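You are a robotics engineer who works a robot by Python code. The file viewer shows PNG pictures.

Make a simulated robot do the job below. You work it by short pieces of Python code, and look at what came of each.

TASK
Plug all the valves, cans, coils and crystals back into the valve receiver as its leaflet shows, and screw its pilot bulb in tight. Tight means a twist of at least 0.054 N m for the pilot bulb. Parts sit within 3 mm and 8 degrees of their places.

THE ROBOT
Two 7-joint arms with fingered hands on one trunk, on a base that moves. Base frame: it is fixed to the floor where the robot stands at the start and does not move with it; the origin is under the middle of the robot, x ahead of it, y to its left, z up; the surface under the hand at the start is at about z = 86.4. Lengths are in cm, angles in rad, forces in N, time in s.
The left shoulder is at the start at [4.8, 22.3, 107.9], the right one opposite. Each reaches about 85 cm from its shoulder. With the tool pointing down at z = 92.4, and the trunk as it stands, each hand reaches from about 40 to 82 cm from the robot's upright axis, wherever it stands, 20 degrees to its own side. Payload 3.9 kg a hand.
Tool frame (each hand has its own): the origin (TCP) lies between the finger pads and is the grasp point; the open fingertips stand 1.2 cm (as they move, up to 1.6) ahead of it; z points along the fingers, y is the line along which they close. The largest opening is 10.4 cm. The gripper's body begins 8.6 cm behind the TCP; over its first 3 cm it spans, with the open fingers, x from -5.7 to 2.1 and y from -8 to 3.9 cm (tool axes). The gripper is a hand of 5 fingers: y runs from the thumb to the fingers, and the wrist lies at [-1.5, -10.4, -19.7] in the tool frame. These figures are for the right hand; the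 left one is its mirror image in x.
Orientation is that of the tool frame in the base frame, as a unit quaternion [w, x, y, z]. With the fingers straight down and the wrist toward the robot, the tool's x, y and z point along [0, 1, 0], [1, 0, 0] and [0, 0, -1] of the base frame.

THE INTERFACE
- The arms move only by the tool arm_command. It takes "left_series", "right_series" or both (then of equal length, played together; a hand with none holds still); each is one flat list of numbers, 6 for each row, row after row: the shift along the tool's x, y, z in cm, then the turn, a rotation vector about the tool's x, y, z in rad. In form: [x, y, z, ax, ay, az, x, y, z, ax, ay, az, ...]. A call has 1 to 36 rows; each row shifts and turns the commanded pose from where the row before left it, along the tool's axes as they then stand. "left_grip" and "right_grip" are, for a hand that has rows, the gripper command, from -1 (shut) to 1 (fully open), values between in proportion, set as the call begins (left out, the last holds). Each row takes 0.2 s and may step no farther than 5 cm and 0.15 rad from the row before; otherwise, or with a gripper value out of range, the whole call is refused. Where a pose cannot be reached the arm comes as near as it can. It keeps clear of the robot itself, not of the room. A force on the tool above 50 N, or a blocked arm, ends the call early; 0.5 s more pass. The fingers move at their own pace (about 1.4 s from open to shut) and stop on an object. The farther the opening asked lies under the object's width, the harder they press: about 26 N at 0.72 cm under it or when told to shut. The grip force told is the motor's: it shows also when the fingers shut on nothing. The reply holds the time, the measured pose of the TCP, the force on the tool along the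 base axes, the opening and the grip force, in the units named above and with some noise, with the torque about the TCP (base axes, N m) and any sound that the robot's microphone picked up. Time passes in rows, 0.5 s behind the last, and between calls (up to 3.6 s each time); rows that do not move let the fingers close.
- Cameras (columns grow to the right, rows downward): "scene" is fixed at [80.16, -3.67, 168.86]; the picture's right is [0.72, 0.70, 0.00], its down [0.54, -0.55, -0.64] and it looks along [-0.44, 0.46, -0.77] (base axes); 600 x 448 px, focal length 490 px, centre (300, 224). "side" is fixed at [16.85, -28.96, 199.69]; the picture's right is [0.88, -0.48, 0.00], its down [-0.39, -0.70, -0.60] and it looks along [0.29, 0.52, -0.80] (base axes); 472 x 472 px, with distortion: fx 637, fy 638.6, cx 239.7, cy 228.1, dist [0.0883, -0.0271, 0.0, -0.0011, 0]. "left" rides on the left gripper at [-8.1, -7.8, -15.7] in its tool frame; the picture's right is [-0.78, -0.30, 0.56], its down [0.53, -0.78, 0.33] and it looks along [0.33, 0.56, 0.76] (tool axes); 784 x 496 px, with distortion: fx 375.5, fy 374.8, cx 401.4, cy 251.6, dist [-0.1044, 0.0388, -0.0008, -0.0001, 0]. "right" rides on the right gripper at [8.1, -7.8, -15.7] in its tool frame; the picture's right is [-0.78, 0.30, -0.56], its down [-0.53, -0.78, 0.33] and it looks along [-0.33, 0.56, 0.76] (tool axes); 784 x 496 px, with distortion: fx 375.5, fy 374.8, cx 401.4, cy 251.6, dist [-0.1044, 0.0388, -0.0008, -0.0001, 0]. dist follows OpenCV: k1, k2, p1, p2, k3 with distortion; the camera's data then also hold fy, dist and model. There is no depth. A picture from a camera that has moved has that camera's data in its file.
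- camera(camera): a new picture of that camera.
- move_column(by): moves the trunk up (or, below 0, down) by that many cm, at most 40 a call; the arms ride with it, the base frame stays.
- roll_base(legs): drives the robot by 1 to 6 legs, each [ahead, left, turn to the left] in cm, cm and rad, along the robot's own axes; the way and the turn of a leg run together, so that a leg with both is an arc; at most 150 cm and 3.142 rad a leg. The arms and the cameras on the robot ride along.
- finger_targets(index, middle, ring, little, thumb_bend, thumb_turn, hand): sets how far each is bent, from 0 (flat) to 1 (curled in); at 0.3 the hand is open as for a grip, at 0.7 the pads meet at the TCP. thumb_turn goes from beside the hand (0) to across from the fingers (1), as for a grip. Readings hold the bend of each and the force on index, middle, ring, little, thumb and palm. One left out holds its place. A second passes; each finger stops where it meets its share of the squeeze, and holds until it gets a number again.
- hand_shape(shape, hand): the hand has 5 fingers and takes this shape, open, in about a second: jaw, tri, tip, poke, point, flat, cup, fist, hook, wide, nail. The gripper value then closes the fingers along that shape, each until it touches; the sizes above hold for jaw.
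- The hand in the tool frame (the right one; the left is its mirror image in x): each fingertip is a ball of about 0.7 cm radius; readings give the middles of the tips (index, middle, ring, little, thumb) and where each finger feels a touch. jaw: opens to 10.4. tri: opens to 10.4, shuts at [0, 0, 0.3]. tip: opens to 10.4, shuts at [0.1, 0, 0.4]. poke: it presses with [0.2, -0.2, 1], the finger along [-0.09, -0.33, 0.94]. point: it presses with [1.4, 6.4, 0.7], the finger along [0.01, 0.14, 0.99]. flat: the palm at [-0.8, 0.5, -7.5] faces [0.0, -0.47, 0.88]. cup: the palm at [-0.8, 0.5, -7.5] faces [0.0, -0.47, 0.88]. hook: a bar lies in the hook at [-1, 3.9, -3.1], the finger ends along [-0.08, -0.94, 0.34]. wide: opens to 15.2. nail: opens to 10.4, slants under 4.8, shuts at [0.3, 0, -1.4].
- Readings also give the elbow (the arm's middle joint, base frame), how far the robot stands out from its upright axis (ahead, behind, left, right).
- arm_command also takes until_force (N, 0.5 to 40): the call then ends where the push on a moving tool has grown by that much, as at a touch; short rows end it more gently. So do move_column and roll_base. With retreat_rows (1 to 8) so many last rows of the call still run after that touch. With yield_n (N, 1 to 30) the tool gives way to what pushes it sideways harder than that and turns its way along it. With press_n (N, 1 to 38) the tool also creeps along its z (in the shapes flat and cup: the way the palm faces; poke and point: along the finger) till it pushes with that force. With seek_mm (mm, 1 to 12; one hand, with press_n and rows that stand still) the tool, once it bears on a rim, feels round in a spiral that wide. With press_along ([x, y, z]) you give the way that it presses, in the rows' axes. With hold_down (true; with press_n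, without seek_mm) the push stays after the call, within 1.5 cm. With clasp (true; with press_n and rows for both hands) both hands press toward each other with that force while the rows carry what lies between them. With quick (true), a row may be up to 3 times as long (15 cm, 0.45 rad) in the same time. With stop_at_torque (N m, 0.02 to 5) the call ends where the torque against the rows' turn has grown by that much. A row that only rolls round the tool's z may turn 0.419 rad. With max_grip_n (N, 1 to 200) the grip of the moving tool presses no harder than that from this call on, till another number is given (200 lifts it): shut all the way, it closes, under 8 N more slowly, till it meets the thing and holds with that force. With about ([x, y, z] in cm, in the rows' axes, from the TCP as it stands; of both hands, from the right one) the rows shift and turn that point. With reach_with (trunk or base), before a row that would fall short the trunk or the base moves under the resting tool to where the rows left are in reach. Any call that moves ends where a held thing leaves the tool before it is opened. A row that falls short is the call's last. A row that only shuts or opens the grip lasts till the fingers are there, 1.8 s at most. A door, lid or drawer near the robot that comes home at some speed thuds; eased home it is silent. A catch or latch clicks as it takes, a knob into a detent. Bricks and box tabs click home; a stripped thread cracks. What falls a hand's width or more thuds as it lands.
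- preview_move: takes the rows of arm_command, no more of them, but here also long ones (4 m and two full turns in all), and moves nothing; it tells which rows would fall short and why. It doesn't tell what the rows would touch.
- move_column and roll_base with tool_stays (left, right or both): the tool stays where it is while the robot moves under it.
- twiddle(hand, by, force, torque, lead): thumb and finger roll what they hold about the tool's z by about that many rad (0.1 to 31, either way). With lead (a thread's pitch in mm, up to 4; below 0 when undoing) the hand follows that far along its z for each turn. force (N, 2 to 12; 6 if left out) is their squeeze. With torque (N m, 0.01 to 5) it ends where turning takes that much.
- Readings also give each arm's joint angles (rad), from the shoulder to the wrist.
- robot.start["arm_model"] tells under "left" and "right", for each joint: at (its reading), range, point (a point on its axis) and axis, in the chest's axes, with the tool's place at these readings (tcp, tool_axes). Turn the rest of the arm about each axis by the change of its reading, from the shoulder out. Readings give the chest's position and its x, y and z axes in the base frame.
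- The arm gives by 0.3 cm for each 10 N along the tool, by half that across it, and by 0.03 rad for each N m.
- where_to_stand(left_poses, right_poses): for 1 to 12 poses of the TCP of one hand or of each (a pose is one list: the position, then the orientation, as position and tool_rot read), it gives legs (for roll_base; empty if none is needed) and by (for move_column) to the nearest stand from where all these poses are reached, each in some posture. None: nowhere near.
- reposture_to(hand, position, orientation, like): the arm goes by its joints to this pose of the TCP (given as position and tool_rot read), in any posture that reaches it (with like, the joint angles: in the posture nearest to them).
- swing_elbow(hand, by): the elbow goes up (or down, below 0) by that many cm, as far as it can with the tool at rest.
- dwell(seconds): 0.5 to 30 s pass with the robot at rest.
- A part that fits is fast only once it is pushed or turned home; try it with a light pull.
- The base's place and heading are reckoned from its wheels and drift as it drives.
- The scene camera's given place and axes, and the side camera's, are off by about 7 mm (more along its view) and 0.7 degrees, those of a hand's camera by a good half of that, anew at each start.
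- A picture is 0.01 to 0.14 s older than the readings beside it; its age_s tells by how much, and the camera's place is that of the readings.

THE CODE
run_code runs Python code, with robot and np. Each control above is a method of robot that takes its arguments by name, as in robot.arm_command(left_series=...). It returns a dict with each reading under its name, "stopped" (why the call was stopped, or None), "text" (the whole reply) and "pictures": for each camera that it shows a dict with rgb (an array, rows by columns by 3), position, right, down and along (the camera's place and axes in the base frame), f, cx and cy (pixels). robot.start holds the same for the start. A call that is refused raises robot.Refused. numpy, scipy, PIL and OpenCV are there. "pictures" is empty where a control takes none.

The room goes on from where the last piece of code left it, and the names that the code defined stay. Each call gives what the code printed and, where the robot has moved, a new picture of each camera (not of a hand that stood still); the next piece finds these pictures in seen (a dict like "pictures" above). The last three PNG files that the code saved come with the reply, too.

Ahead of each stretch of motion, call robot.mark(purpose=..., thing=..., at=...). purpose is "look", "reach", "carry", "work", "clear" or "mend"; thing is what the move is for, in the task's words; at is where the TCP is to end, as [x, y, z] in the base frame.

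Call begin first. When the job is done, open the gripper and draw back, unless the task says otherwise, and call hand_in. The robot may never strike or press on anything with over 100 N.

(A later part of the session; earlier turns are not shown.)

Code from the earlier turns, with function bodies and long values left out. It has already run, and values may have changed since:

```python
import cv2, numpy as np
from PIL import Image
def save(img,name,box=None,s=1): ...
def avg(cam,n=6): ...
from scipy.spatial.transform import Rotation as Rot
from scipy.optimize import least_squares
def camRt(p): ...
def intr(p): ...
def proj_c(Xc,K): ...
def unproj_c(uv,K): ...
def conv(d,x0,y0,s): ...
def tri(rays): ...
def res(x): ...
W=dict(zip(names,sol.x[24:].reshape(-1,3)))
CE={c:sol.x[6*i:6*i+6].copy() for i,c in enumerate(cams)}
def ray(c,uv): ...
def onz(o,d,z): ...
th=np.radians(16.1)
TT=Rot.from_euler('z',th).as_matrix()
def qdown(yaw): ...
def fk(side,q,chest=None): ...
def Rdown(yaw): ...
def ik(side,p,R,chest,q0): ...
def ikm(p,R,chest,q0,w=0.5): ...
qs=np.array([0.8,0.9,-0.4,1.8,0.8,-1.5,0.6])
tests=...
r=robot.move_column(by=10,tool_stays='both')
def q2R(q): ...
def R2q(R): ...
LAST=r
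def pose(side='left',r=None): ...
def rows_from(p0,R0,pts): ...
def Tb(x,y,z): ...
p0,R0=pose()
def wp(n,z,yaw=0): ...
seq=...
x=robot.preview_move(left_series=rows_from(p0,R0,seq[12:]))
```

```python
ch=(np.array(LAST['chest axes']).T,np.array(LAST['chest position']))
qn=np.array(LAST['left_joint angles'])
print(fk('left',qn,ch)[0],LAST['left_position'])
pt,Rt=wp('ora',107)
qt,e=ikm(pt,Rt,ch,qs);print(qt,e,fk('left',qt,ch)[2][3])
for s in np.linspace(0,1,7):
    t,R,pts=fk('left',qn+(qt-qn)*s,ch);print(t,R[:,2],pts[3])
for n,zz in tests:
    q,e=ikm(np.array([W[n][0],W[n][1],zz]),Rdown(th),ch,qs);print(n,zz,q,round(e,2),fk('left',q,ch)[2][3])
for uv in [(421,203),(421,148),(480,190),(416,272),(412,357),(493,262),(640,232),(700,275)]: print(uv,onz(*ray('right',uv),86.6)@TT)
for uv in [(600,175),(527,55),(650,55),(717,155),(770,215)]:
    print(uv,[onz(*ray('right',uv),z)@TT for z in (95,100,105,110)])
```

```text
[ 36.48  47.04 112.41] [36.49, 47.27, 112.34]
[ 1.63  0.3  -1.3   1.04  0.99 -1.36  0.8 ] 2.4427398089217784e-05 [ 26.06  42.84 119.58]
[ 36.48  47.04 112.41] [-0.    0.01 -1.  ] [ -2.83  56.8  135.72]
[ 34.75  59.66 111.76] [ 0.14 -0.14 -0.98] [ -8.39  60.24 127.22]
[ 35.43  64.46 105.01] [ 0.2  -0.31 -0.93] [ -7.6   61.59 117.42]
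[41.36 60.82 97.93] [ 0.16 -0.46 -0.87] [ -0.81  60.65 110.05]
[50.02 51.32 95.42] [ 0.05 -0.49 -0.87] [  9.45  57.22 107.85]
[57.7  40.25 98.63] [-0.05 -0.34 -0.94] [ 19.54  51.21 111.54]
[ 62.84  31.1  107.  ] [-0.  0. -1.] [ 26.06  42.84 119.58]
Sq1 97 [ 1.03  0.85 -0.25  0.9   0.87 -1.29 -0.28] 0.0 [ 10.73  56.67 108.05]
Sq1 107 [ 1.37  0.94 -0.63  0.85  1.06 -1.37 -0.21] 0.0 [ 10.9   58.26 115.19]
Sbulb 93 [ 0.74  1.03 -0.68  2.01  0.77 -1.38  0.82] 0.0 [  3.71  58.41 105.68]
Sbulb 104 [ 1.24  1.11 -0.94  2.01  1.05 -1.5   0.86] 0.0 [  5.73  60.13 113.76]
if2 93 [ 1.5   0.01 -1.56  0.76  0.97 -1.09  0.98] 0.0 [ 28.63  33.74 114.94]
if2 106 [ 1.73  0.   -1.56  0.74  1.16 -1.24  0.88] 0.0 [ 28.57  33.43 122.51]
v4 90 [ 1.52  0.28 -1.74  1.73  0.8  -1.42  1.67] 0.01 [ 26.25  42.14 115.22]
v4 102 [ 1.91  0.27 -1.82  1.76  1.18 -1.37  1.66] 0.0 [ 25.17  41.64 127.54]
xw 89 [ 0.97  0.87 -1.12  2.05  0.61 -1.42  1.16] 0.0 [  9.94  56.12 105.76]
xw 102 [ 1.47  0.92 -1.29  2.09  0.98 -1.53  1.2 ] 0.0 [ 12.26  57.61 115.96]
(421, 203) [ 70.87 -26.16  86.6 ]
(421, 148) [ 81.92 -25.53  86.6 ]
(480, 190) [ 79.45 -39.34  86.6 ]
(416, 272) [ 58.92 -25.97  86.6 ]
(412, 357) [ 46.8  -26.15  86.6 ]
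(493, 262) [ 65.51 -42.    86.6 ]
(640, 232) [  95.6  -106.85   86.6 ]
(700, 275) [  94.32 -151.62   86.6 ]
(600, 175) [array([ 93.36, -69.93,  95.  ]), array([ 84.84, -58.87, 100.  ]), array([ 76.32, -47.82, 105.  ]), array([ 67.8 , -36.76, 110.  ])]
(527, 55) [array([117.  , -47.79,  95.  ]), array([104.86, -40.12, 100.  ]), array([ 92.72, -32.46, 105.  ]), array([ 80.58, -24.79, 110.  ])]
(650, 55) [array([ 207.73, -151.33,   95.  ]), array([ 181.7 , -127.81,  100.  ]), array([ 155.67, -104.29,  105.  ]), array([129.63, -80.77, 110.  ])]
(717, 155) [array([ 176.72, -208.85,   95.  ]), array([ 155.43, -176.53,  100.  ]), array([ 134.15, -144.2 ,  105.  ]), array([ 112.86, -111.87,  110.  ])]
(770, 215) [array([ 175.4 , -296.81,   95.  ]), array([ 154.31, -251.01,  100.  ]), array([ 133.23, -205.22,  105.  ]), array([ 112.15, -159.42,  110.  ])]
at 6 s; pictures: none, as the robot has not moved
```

```python
def selfmotion(q,ch,n=40,step=0.06,sgn=-1):
    p,R,_=fk('left',q,ch);out=[];prev=None
    for k in range(n):
        J=np.zeros((6,7));t,Rt,pts=fk('left',q,ch);dz=np.zeros(7)
        for i in range(7):
            d=np.zeros(7);d[i]=1e-4;t2,R2,pts2=fk('left',q+d,ch)
            J[:3,i]=(t2-t)/1e-4;J[3:,i]=30*Rot.from_matrix(R2@Rt.T).as_rotvec()/1e-4;dz[i]=(pts2[3][2]-pts[3][2])/1e-4
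        nv=np.linalg.svd(J)[2][-1]
        if prev is None: nv*=np.sign(nv@dz)*sgn
        else: nv*=np.sign(nv@prev)
        prev=nv
        q=q+step*nv+np.linalg.pinv(J)@np.r_[p-t,30*Rot.from_matrix(R@Rt.T).as_rotvec()]
        out.append((q.copy(),pts[3]))
    return out
for q,e in selfmotion(qn,ch,n=45)[::3]: print(q,e)
```

```text
[-0.23  2.12  0.39  1.97  1.81 -0.85  0.47] [ -2.83  56.8  135.72]
[-0.29  2.05  0.5   1.97  1.75 -0.93  0.49] [ -2.66  58.01 133.61]
[-0.37  2.    0.63  1.97  1.7  -1.    0.51] [ -2.36  58.95 131.67]
[-0.47  1.95  0.75  1.97  1.66 -1.06  0.51] [ -2.01  59.64 129.96]
[-0.57  1.92  0.89  1.97  1.63 -1.12  0.52] [ -1.64  60.14 128.47]
[-0.67  1.89  1.02  1.97  1.6  -1.16  0.52] [ -1.28  60.51 127.17]
[-0.78  1.88  1.15  1.97  1.57 -1.2   0.52] [ -0.92  60.79 126.02]
[-0.9   1.86  1.28  1.97  1.55 -1.24  0.52] [ -0.56  60.99 124.97]
[-1.01  1.86  1.42  1.97  1.53 -1.28  0.52] [ -0.2   61.14 123.99]
[-1.12  1.85  1.55  1.97  1.51 -1.31  0.52] [  0.16  61.25 123.05]
[-1.24  1.86  1.69  1.97  1.49 -1.35  0.52] [  0.54  61.33 122.13]
[-1.35  1.86  1.82  1.97  1.47 -1.38  0.51] [  0.95  61.37 121.21]
[-1.46  1.87  1.95  1.97  1.45 -1.42  0.51] [  1.39  61.38 120.25]
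[-1.57  1.89  2.09  1.97  1.43 -1.46  0.5 ] [  1.89  61.34 119.23]
[-1.68  1.91  2.22  1.97  1.4  -1.5   0.5 ] [  2.46  61.25 118.12]
at 6 s; pictures: none, as the robot has not moved
```

```python
for tgt in [(56,30,114),(60,24,113),(52,38,115)]:
    pt=Tb(*tgt);qt,e=ikm(pt,Rdown(th),ch,qs);print(tgt,qt,e)
    for s in np.linspace(0,1,7):
        t,R,pts=fk('left',qn+(qt-qn)*s,ch);print('  ',t@TT,R[:,2],pts[3]@TT)
```

```text
(56, 30, 114) [ 1.68  0.93 -1.18  1.73  1.2  -1.58  0.81] 0.010581522904537505
   [ 48.09  35.08 112.41] [-0.    0.01 -1.  ] [ 13.03  55.36 135.72]
   [ 47.22  44.02 113.  ] [ 0.06 -0.06 -1.  ] [  8.23  59.12 130.52]
   [ 46.76  47.84 110.63] [ 0.09 -0.17 -0.98] [  7.17  61.13 123.89]
   [ 48.17  46.62 107.84] [ 0.08 -0.26 -0.96] [  9.96  61.26 118.05]
   [ 50.99  41.82 106.97] [ 0.04 -0.29 -0.96] [ 15.58  59.62 114.99]
   [ 53.92  35.61 109.04] [-0.   -0.2  -0.98] [ 22.18  56.45 115.84]
   [ 56.    30.01 114.  ] [-0. -0. -1.] [ 27.59  52.11 120.65]
(60, 24, 113) [ 1.76  0.74 -1.34  1.57  1.18 -1.5   0.88] 0.0011130731942316306
   [ 48.09  35.08 112.41] [-0.    0.01 -1.  ] [ 13.03  55.36 135.72]
   [ 47.81  44.9  112.49] [ 0.08 -0.1  -0.99] [  8.2   59.5  129.55]
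   [ 48.12  48.37 108.92] [ 0.12 -0.24 -0.96] [  7.87  61.34 121.96]
   [ 50.66  45.5  105.24] [ 0.11 -0.36 -0.93] [ 11.99  60.76 115.8 ]
   [ 54.43  38.46 104.34] [ 0.04 -0.38 -0.92] [ 19.    57.94 113.4 ]
   [ 57.77  30.4  107.03] [-0.02 -0.27 -0.96] [ 26.31  53.31 115.85]
   [ 60.  24. 113.] [-0.  0. -1.] [ 31.25  47.43 122.62]
(52, 38, 115) [ 1.63  1.16 -1.06  1.82  1.28 -1.59  0.67] 0.00807395405299199
   [ 48.09  35.08 112.41] [-0.    0.01 -1.  ] [ 13.03  55.36 135.72]
   [ 46.88  43.38 113.77] [ 0.04 -0.02 -1.  ] [  8.21  58.62 131.69]
   [ 45.76  47.79 112.68] [ 0.07 -0.09 -0.99] [  6.32  60.69 126.23]
   [ 46.06  48.33 110.81] [ 0.07 -0.16 -0.98] [  7.59  61.46 121.01]
   [ 47.77  45.92 109.97] [ 0.05 -0.19 -0.98] [ 11.46  60.97 117.56]
   [ 50.06  41.99 111.27] [ 0.02 -0.14 -0.99] [ 16.7   59.34 116.99]
   [ 52.  38. 115.] [-0. -0. -1.] [ 21.74  56.79 119.66]
at 6 s; pictures: none, as the robot has not moved
```

```python
VIEWS=[]
def grab(tag,cams=('left',),n=5):
    out={}
    for c in cams:
        ims=[];ps=[];Rs=[]
        for i in range(n):
            p=robot.camera(camera=c)['pictures'][c];ims.append(p['rgb'].astype(np.float32));R,t=camRt(p);ps.append(t);Rs.append(R)
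        q=dict(p);q['rgb']=np.clip(np.mean(ims,0)+.5,0,255).astype(np.uint8);q['position']=np.mean(ps,0)
        Rm=np.mean(Rs,0);q['right'],q['down'],q['along']=Rm.T;q['psd']=np.std(ps,0);q['tag']=tag;q['cam']=c;q['last']={k:v for k,v in LAST.items() if k!='pictures'}
        out[c]=q;VIEWS.append(q)
    return out
G=grab('after_drive',('left','right','scene','side'));print(G['left']['psd'],G['left']['position'])
robot.mark(purpose='reach',thing='orange can',at=[62.8,31.1,93.5])
pt=Tb(56,30,115);qt,e=ikm(pt,Rdown(th),ch,qs)
LAST=robot.reposture_to(hand='left',position=[float(x) for x in pt],orientation=[float(x) for x in R2q(Rdown(th))],like=[float(x) for x in qt]);print(LAST['text']);print(pt)
```

```text
[0. 0. 0.] [ 28.78  39.03 128.  ]
clock: 10.5
left_position: [45.44, 44.26, 114.95]
left_tool_rot: [0.0, 0.602, 0.799, -0.002]
left_wrist_force: [0.5, -0.9, -0.7]
left_moment: [-0.02, -0.01, -0.02]
left_finger_gap: 10.22
left_grasp_force: 0.1
left_shape: tri
left_bend: [0.31, 0.3, 0.95, 0.96, 0.3, 0.97]
left_finger forces: [0.1, 0.1, 0.0, 0.0, 0.0, 0.0]
left_fingertips: [[-0.94, 5.8, 0.33], [0.88, 5.94, 0.4], [2.47, -0.77, -5.48], [3.72, -0.84, -6.06], [-0.05, -5.95, 0.27]]
left_joint angles: [1.679, 0.909, -1.134, 1.719, 1.196, -1.625, 0.798]
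left_elbow: [12.56, 57.34, 120.6]
right_position: [43.47, 4.23, 111.97]
right_tool_rot: [-0.001, 0.708, 0.707, 0.001]
right_wrist_force: [0.0, 0.0, 0.0]
right_moment: [-0.02, -0.03, -0.01]
right_finger_gap: 10.34
right_grasp_force: 0.0
right_shape: jaw
right_bend: [0.3, 0.3, 0.3, 0.3, 0.3, 0.97]
right_finger forces: [0.1, 0.0, 0.0, 0.0, 0.1, 0.0]
right_fingertips: [[0.62, 5.89, 0.28], [-1.12, 5.9, 0.39], [-2.9, 5.91, -0.06], [-4.32, 5.7, -1.94], [0.0, -5.94, 0.19]]
right_joint angles: [2.028, 0.649, -1.583, 2.077, -1.805, 1.644, -1.55]
right_elbow: [32.75, -27.91, 129.5]
trunk travel left (down, up): [-30.0, 9.1]
robot x, y, heading: [-1.31, 7.08, 0.188]
stands out: [60.7, 36.9, 54.8, 46.6]
chest position: [-3.12, 6.63, 118.26]
chest axes: [[0.9806, 0.1929, -0.0347], [-0.1931, 0.9812, -0.0007], [0.0339, 0.0073, 0.9994]]
[ 45.48  44.35 115.  ]
at 10 s; pictures: scene, left, side
```

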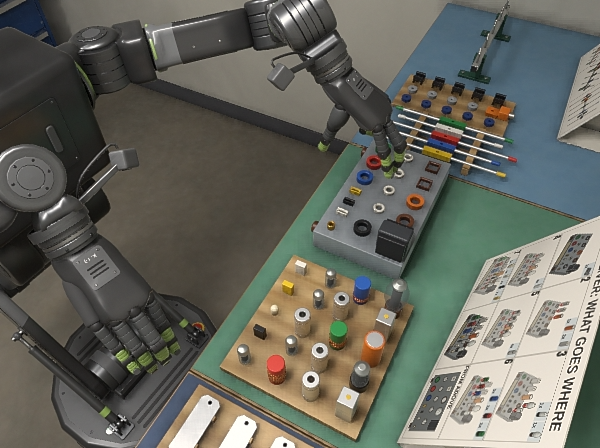

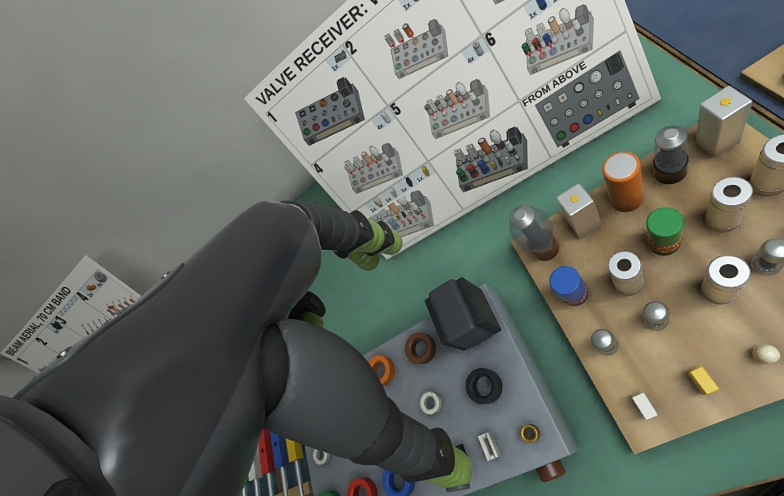

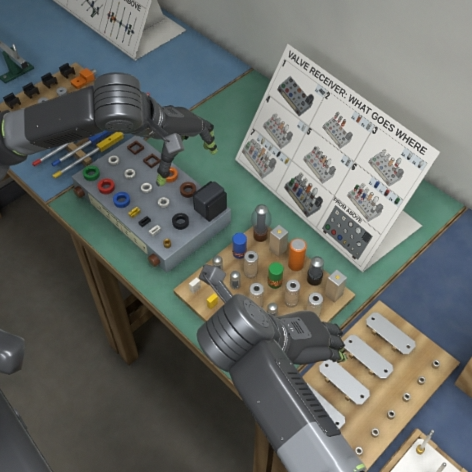

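```python
G=grab('v1',('left','scene','side'))
p0,R0=pose()
x=robot.preview_move(left_series=rows_from(p0,R0,seq[:14]));print(x['text'])
x=robot.preview_move(left_series=rows_from(p0,R0,seq[12:]));print(x['text'])
save(G['left']['rgb'],'a.png',(280,0,670,260),3.6)
save(G['left']['rgb'],'b.png',(490,70,784,460),3.4)
save(G['left']['rgb'],'c.png',(350,270,590,496),5)
```

```text
every row is in reach
left fingertips at the last pose, as now bent (base frame): [[53.1, 16.6, 89.7], [52.7, 18.4, 89.6], [45.9, 18.1, 95.5], [45.5, 19.2, 96.1], [41.6, 14.2, 89.7]]
every row is in reach
left fingertips at the last pose, as now bent (base frame): [[39.0, 72.5, 95.8], [38.6, 74.2, 95.7], [31.8, 73.9, 101.6], [31.4, 75.0, 102.2], [27.4, 70.0, 95.9]]
at 10 s; pictures: scene, side, a.png, b.png, c.png
```

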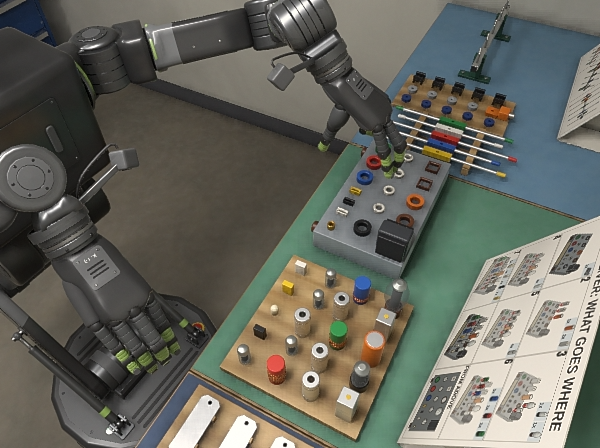

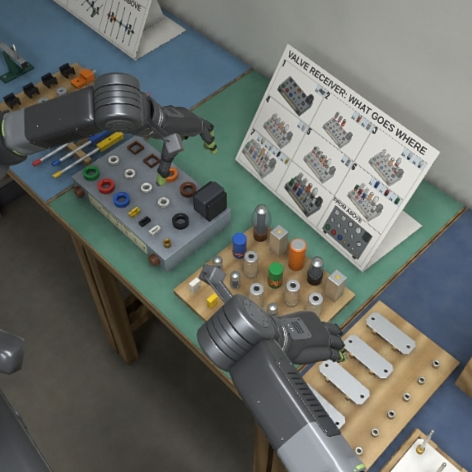

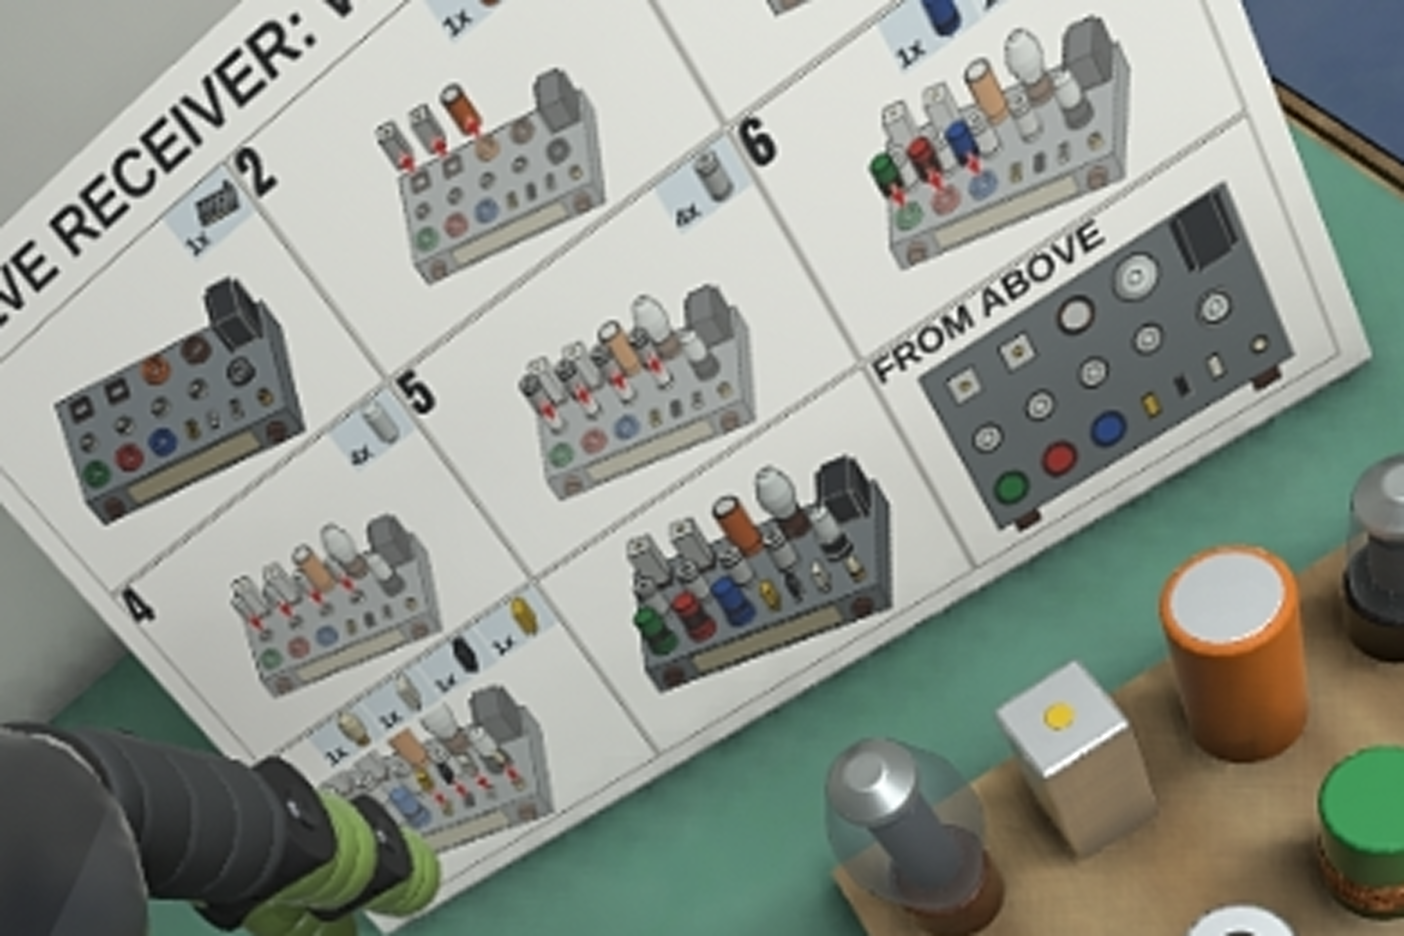

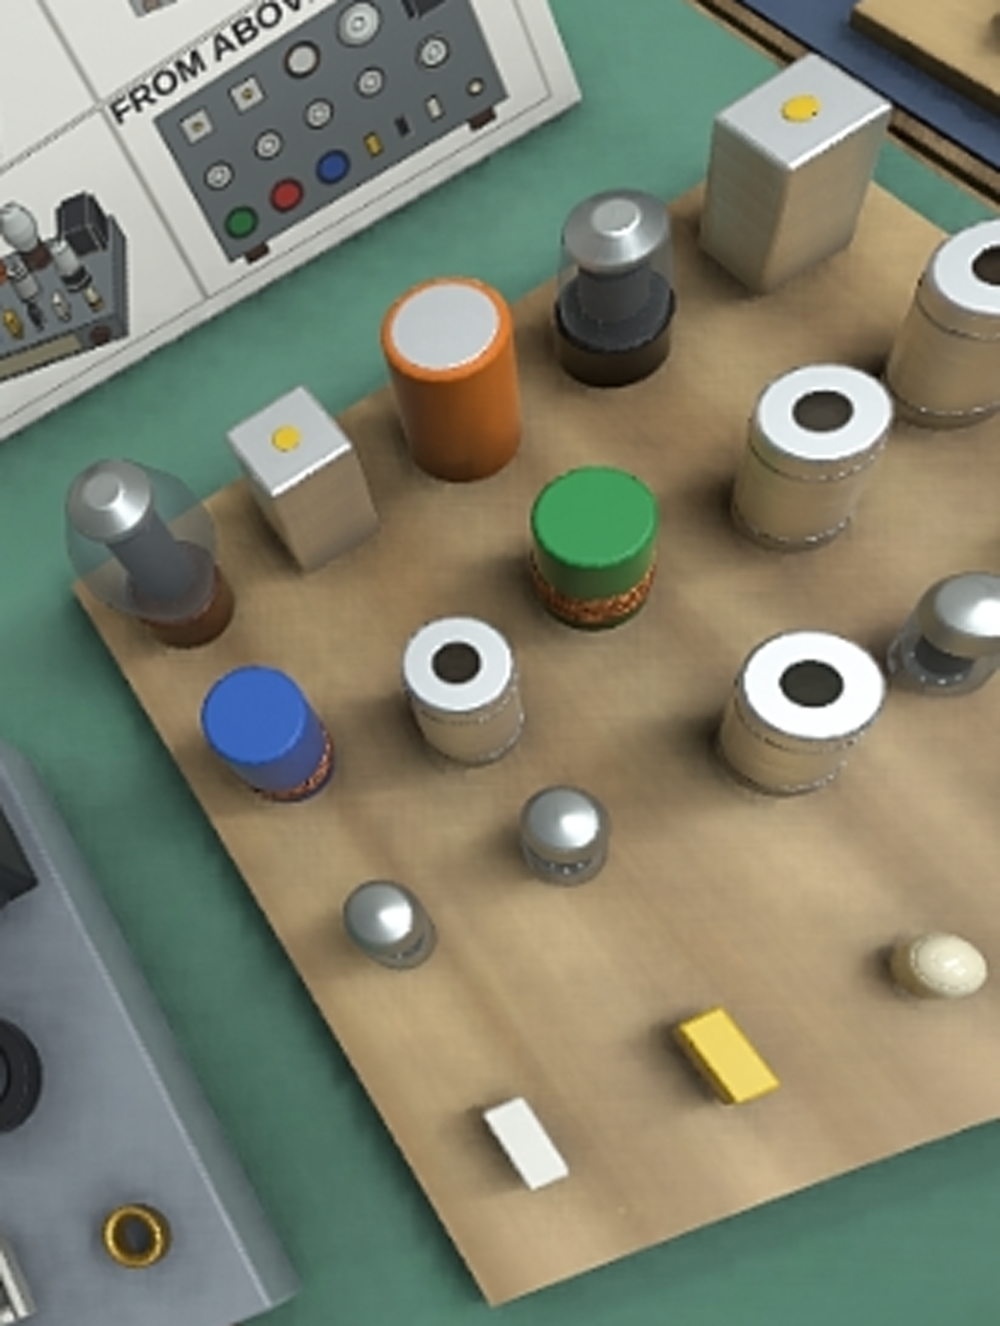

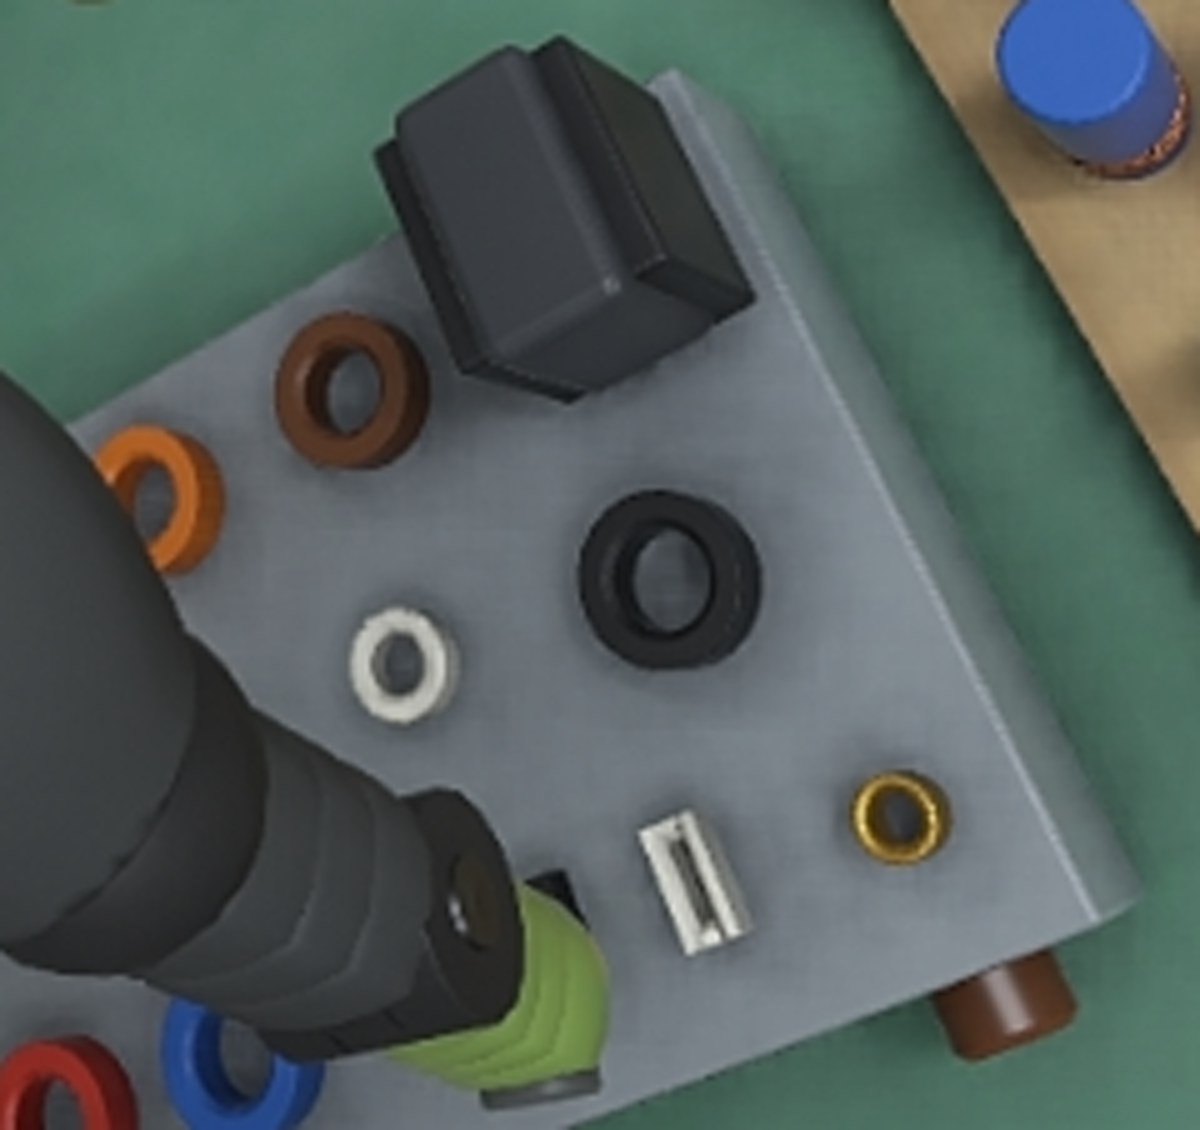

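```python
def smooth(n):
    s=np.linspace(0,1,n+1)[1:]; return s*s*(3-2*s)
def line(p0,R0,p1,R1,n):
    w=Rot.from_matrix(R0.T@R1).as_rotvec()
    return [(p0+(p1-p0)*s,R0@Rot.from_rotvec(w*s).as_matrix()) for s in smooth(n)]
pr,Rr=pose('right');Rc,tc=camRt(VIEWS[1]);HR=Rr.T@Rc;Ht=Rr.T@(tc-pr)
for cand,yaw in [((42,-27,113),0.8),((42,-25,112),1.0),((40,-28,113),0.6)]:
    p1=Tb(*cand);R1=Rdown(th+yaw);Rc=R1@HR;tc=p1+R1@Ht
    print(cand,yaw,tc@TT,{n:proj_c((W[n]-tc)@Rc,intr(VIEWS[1])).round() for n in ['ora','if2','v4','xw','Sq1','Sgrn','Sbulb']})
    print(robot.preview_move(right_series=rows_from(pr,Rr,[(p1,R1)]))['text'])
    chq=np.array(LAST['right_joint angles']);q,e=ik('right',p1,R1,ch,chq);print(q,e,fk('right',q,ch)[2][3]@TT)
```

```text
(42, -27, 113) 0.8 [ 30.79 -27.03 128.45] {'ora': array([384.,  47.]), 'if2': array([405., 106.]), 'v4': array([274., 104.]), 'xw': array([233., -12.]), 'Sq1': array([ 271., -158.]), 'Sgrn': array([ 189., -219.]), 'Sbulb': array([233., -78.])}
right hand would fall short: row 1 (row 1: joint 7 at its end (1 is at the shoulder); short by 4.3 cm and 0.244 rad; another posture of the arm reaches the last pose; with reach_with the robot looks for a place from which the rows are in reach)
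right fingertips at the last pose, as now bent (base frame): [[50.0, -9.1, 112.7], [51.5, -9.8, 112.6], [53.0, -10.6, 113.0], [54.3, -11.5, 114.9], [45.0, -19.7, 112.8]]
[ 1.25  1.02 -0.54  1.99 -1.57  1.69 -2.98] 7.808794445846775 [ 15.68 -44.35 113.47]
(42, -25, 112) 1.0 [ 31.02 -27.26 127.45] {'ora': array([438.,  91.]), 'if2': array([450., 149.]), 'v4': array([325., 129.]), 'xw': array([305.,  21.]), 'Sq1': array([363., -90.]), 'Sgrn': array([ 305., -132.]), 'Sbulb': array([316., -33.])}
right hand would fall short: row 1 (row 1: joint 7 at its end (1 is at the shoulder); short by 4.8 cm and 0.367 rad; another posture of the arm reaches the last pose; with reach_with the robot looks for a place from which the rows are in reach)
right fingertips at the last pose, as now bent (base frame): [[48.3, -6.8, 111.7], [50.0, -7.2, 111.6], [51.6, -7.7, 112.0], [53.0, -8.3, 113.9], [45.5, -18.2, 111.8]]
[ 1.16  0.81 -0.35  2.02 -1.57  1.91 -2.98] 10.886880851745357 [ 20.13 -40.66 109.99]
(40, -28, 113) 0.6 [ 29.01 -25.8  128.45] {'ora': array([336.,   7.]), 'if2': array([367.,  68.]), 'v4': array([235.,  85.]), 'xw': array([161., -42.]), 'Sq1': array([ 150., -260.]), 'Sgrn': array([ -11., -401.]), 'Sbulb': array([ 140., -128.])}
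right hand would fall short: row 1 (row 1: joint 7 at its end (1 is at the shoulder); short by 2.2 cm and 0.105 rad; another posture of the arm reaches the last pose; with reach_with the robot looks for a place from which the rows are in reach)
right fingertips at the last pose, as now bent (base frame): [[49.4, -11.2, 112.7], [50.7, -12.2, 112.6], [52.0, -13.2, 113.0], [53.1, -14.4, 114.9], [42.4, -20.6, 112.8]]
[ 1.19  1.14 -0.51  1.99 -1.57  1.63 -2.98] 3.545007176040463 [ 12.23 -45.95 113.84]
at 10 s; pictures: scene, side
```

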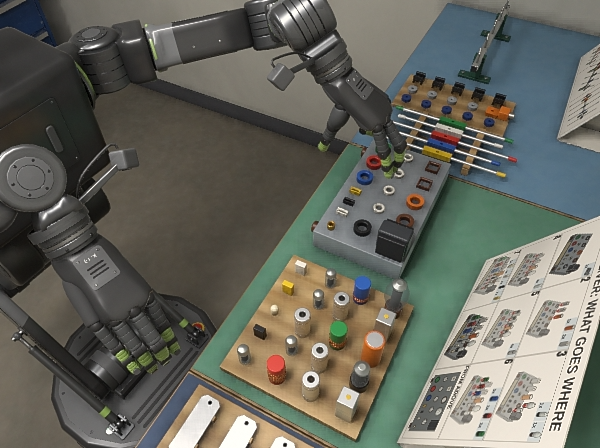

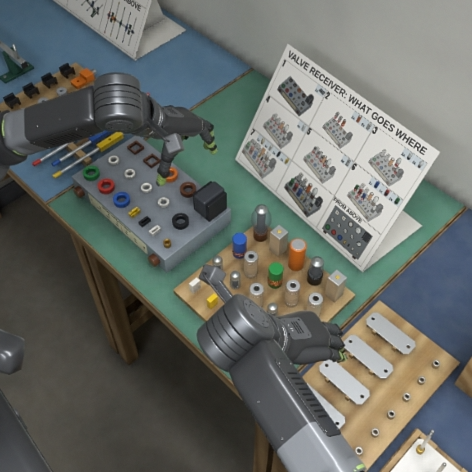

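```python
KEYS=['left_position','left_tool_rot','left_wrist_force','left_moment','left_finger_gap','left_grasp_force','left_finger forces','left_fingertips','left_joint angles']
def show(r):
    p,R=pose('left',r)
    print('t',r['clock'],'stopped',r['stopped'],'T',p@TT,'tilt(T,deg)',np.degrees(Rot.from_matrix(TT.T@R@Rdown(0).T).as_rotvec()),'F',np.array(r['left_wrist_force'])@TT,'M',np.array(r['left_moment'])@TT,'gap',r['left_finger_gap'],'grip',r['left_grasp_force'],r['left_finger forces'])
    t=r['left_fingertips'];print('   tips',t[0],t[1],t[4],'q',r['left_joint angles'])
    extra=[l for l in r['text'].split('\n') if not (l.startswith('left_') or l.startswith('right_') or l.startswith(('clock','trunk','robot x','stands','chest')))]
    if extra: print('   ',extra)
    ex=[k for k in r if k not in robot.start and k!='pictures']
    if ex: print('   ',{k:r[k] for k in ex})
def gval(op): return float(np.clip(op/10.4*2-1,-1,1))
def cmd(**k):
    global LAST
    LAST=robot.arm_command(**k);show(LAST);return LAST
p0,R0=pose();pr,Rr=pose('right')
pl=np.array([W['ora'][0],W['ora'][1],101.]);prr=Tb(42,-32,112)
ls=rows_from(p0,R0,line(p0,R0,pl,Rdown(th),11));rs=rows_from(pr,Rr,line(pr,Rr,prr,Rr,11))
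print(robot.preview_move(left_series=ls,right_series=rs)['text'])
robot.mark(purpose='reach',thing='orange can',at=[float(x) for x in pl])
cmd(left_series=ls,right_series=rs,left_grip=gval(5.6));print(pl@TT)
G=grab('ora_hover',('left','scene','side'))
save(G['scene']['rgb'],'a.png',(300,170,460,400),5)
save(G['side']['rgb'],'b.png',(190,110,370,300),6)
save(G['left']['rgb'],'c.png',(230,130,630,496),3)
```

```text
every row is in reach
left fingertips at the last pose, as now bent (base frame): [[68.7, 32.0, 100.8], [68.3, 33.8, 100.7], [61.5, 33.4, 106.6], [61.1, 34.6, 107.2], [57.2, 29.6, 100.8]]
right fingertips at the last pose, as now bent (base frame): [[54.9, -18.7, 111.7], [55.0, -20.4, 111.6], [55.0, -22.1, 112.0], [54.8, -23.6, 113.9], [43.2, -19.3, 111.8]]
t 13.8 stopped None T [ 69.19  12.69 100.97] tilt(T,deg) [ 0.16 -0.02 -0.  ] F [-0.08 -0.29  0.5 ] M [ 0.04  0.01 -0.02] gap 5.5 grip 0.1 [0.0, 0.0, 0.1, 0.0, 0.0, 0.1]
   tips [-0.93, 3.57, 0.4] [0.85, 3.53, 0.28] [0.03, -3.55, 0.31] q [1.517, 0.321, -1.307, 1.082, 0.909, -1.297, 0.845]
    ["left joints allow a turn about the tool's z of: [1.222, -1.047]", "right joints allow a turn about the tool's z of: [2.618, -0.524]"]
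    {"left joints allow a turn about the tool's z of": [1.222, -1.047], "right joints allow a turn about the tool's z of": [2.618, -0.524]}
[ 69.    12.45 101.  ]
at 14 s; pictures: scene, right, left, side, a.png, b.png, c.png
```

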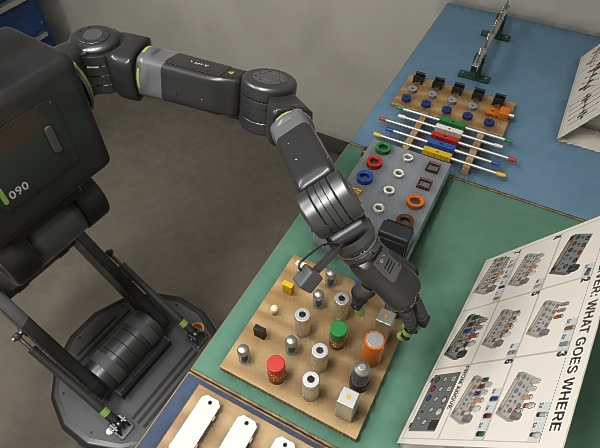

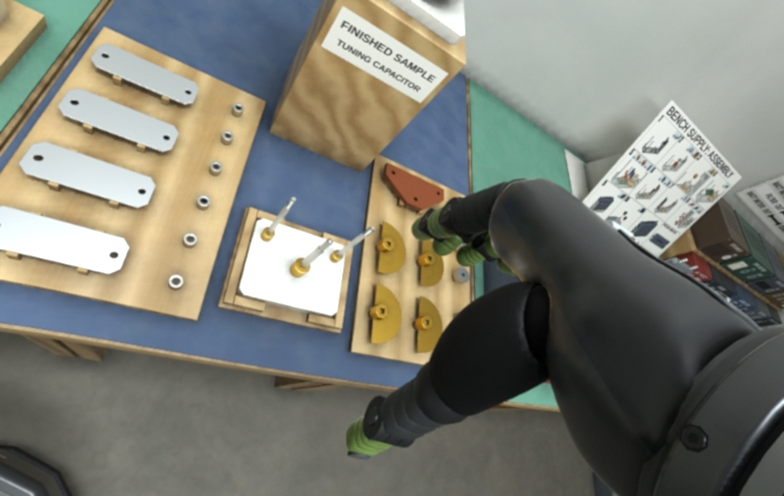

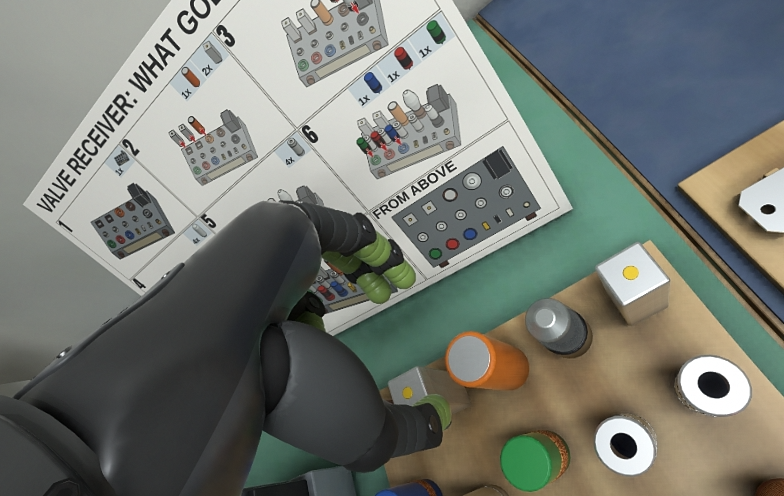

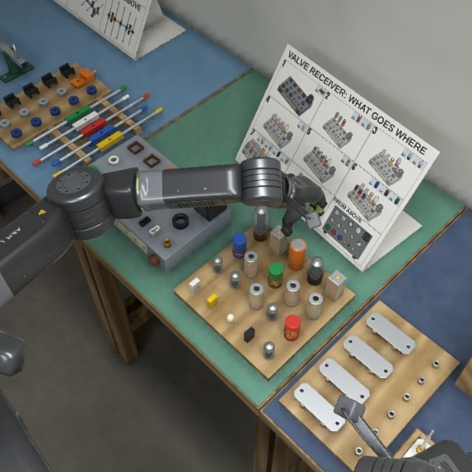

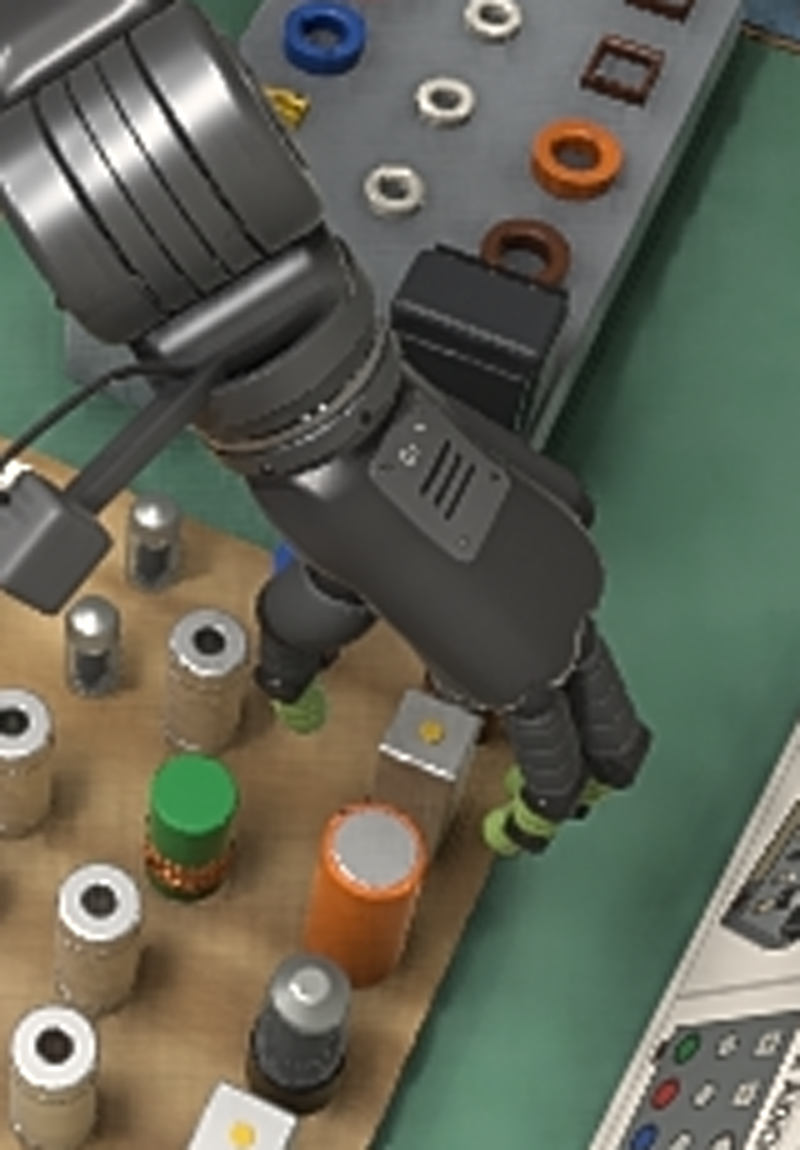

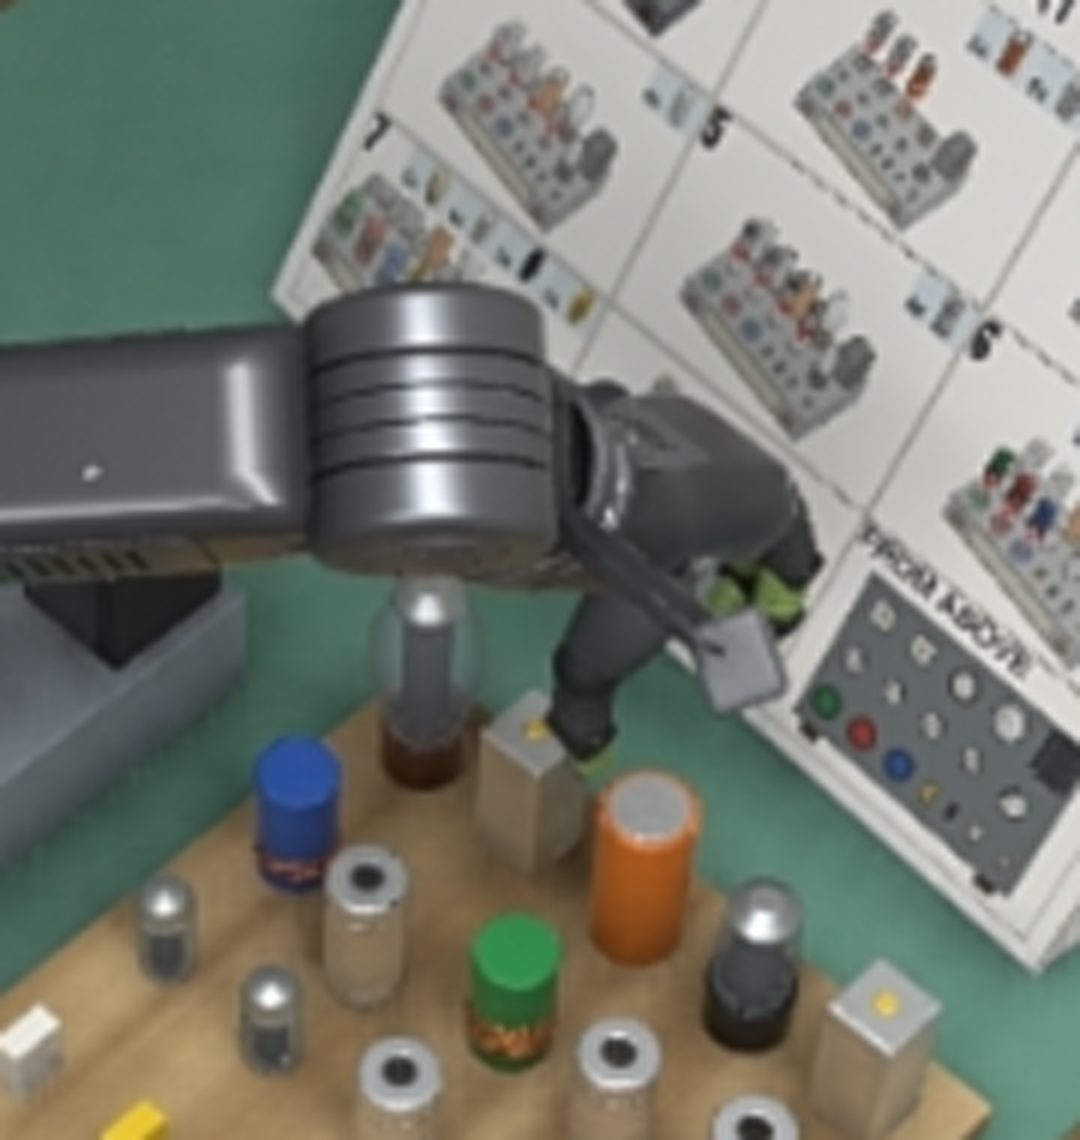

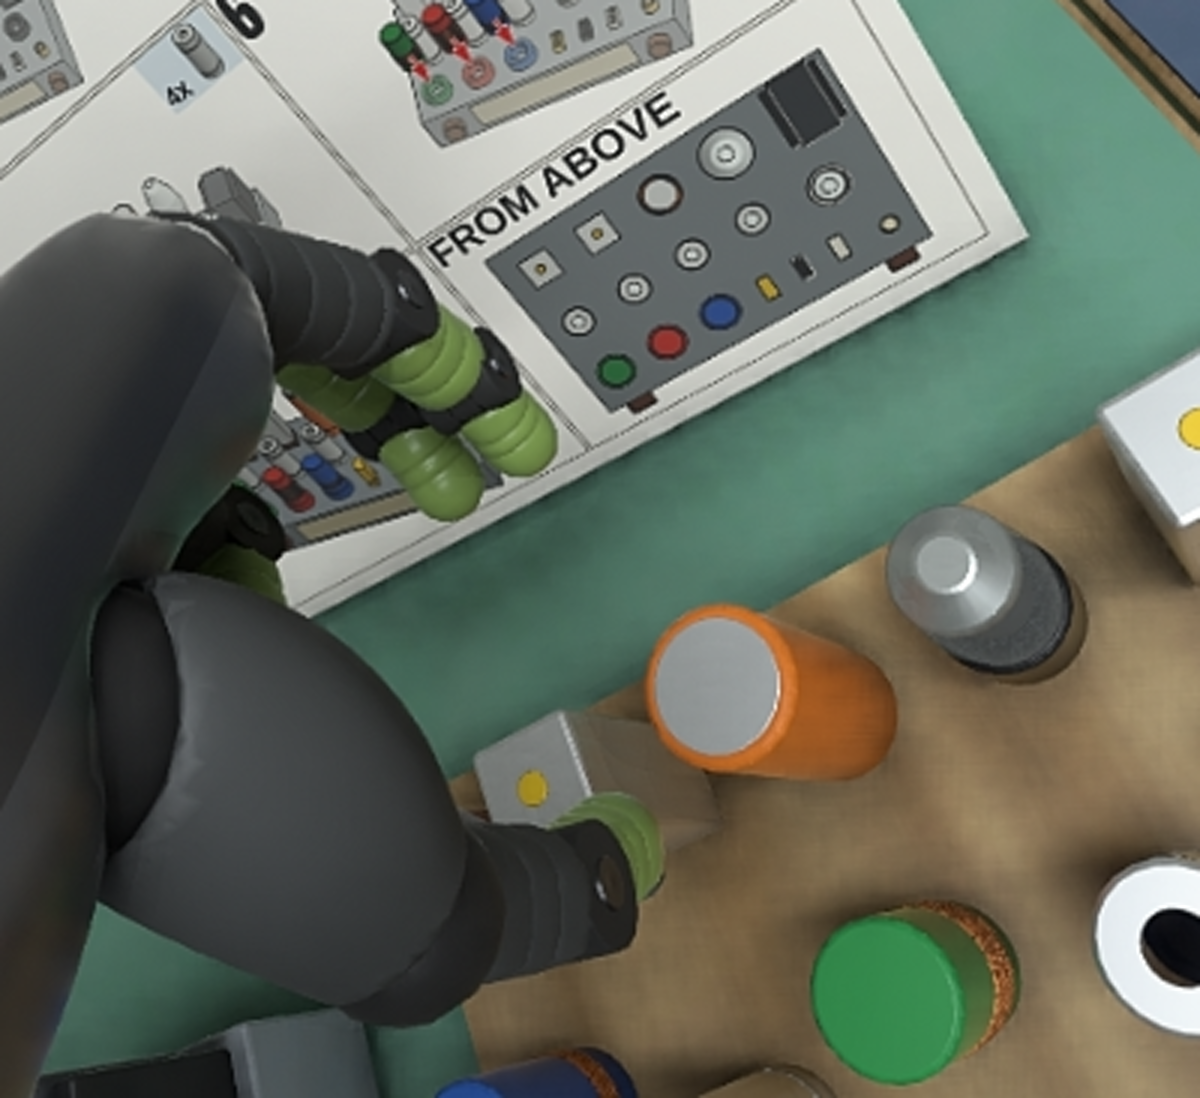

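```python
from scipy.ndimage import map_coordinates, gaussian_filter1d
CE2={k:v.copy() for k,v in CE.items()}
def vpose(v,e=None):
    R,t=camRt(v);e=CE2[v['cam']] if e is None else e
    R2=R@Rot.from_rotvec(e[:3]).as_matrix();t2=t+R@e[3:]
    if 'de' in v:
        d=v['de'];t2=t2+R2@d[3:];R2=R2@Rot.from_rotvec(d[:3]).as_matrix()
    return R2,t2
def pj(v,X):
    R,t=vpose(v);return proj_c((np.asarray(X,float)-t)@R,intr(v))
def vray(v,uv):
    R,t=vpose(v);return t,R@unproj_c(uv,intr(v))
def samp(v,uv):
    if 'f32' not in v: v['f32']=v['rgb'].astype(np.float32)
    return np.stack([map_coordinates(v['f32'][...,c],[uv[...,1],uv[...,0]],order=1,mode='nearest') for c in range(3)],-1)
def circ(v,c,r0,search=0.3,it=3,fixr=False,ang=None):
    c=np.array(c,float);r=r0
    a=np.linspace(0,2*np.pi,72,endpoint=False) if ang is None else ang
    D=np.stack([np.cos(a),np.sin(a),0*a],-1)
    for k in range(it):
        s=np.linspace(-search,search,41)
        X=c+D[:,None,:]*(r+s)[None,:,None]
        uv=pj(v,X);ppc=np.linalg.norm(uv[:,-1]-uv[:,0],axis=1).mean()/(2*search)
        I=samp(v,uv);g=np.linalg.norm(gaussian_filter1d(I,0.7/ppc/(s[1]-s[0]),axis=1,order=1,mode='nearest'),axis=-1)
        j=g.argmax(1);w=g.max(1);E=X[np.arange(len(a)),j]
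        w=np.minimum(w/np.median(w),1)*((j>0)&(j<40))
        f=lambda x:w*(np.linalg.norm(E[:,:2]-x[:2],axis=1)-(r0 if fixr else x[2]))*ppc
        so=least_squares(f,[c[0],c[1],r],loss='cauchy',f_scale=0.4)
        c[:2]=so.x[:2];r=r0 if fixr else so.x[2];search=max(search*0.65,1.6/ppc)
    return c,r,np.median(np.abs(so.fun)),ppc
def V(tag,cam='left'): return [v for v in VIEWS if v['tag']==tag and v['cam']==cam][-1]
def overlay(v,curves,box,s,name,pts=None):
    img=v['rgb'][box[1]:box[3],box[0]:box[2]];img=cv2.resize(img,None,fx=s,fy=s,interpolation=cv2.INTER_CUBIC).copy()
    for cu in curves:
        uv=(pj(v,cu)-np.array(box[:2])+.5)*s-.5
        for p in uv:
            if abs(p).max()<5000: cv2.circle(img,(int(round(p[0]*8)),int(round(p[1]*8))),7,(255,0,255),-1,cv2.LINE_AA,3)
    if name: Image.fromarray(img).save(name)
    return img
def ring(c,r,n=36,R=np.eye(3)):
    a=np.linspace(0,2*np.pi,n,endpoint=False);return np.array(c)+r*np.stack([np.cos(a),np.sin(a),0*a],-1)@R.T
FE=dict(shA=.6,shB=.6,shC=.6,shD=.6,if1=.37,if2=.37,ora=1.42,grn=1.55,blu=1.55,red=1.55,Sw4=1.1,Sw3=1.1,Sblk=1.75,Sbrn=1.75,Sora=1.75,Sbulb=.8,Sblu=1.75)
for i,t in enumerate(['after_drive','v1','ora_hover']):
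    overlay(V(t),[ring(W[n],r) for n,r in FE.items()],(340,0,784,496),2.5,'abc'[i]+'.png')
```

```text
at 14 s; pictures: a.png, b.png, c.png
```

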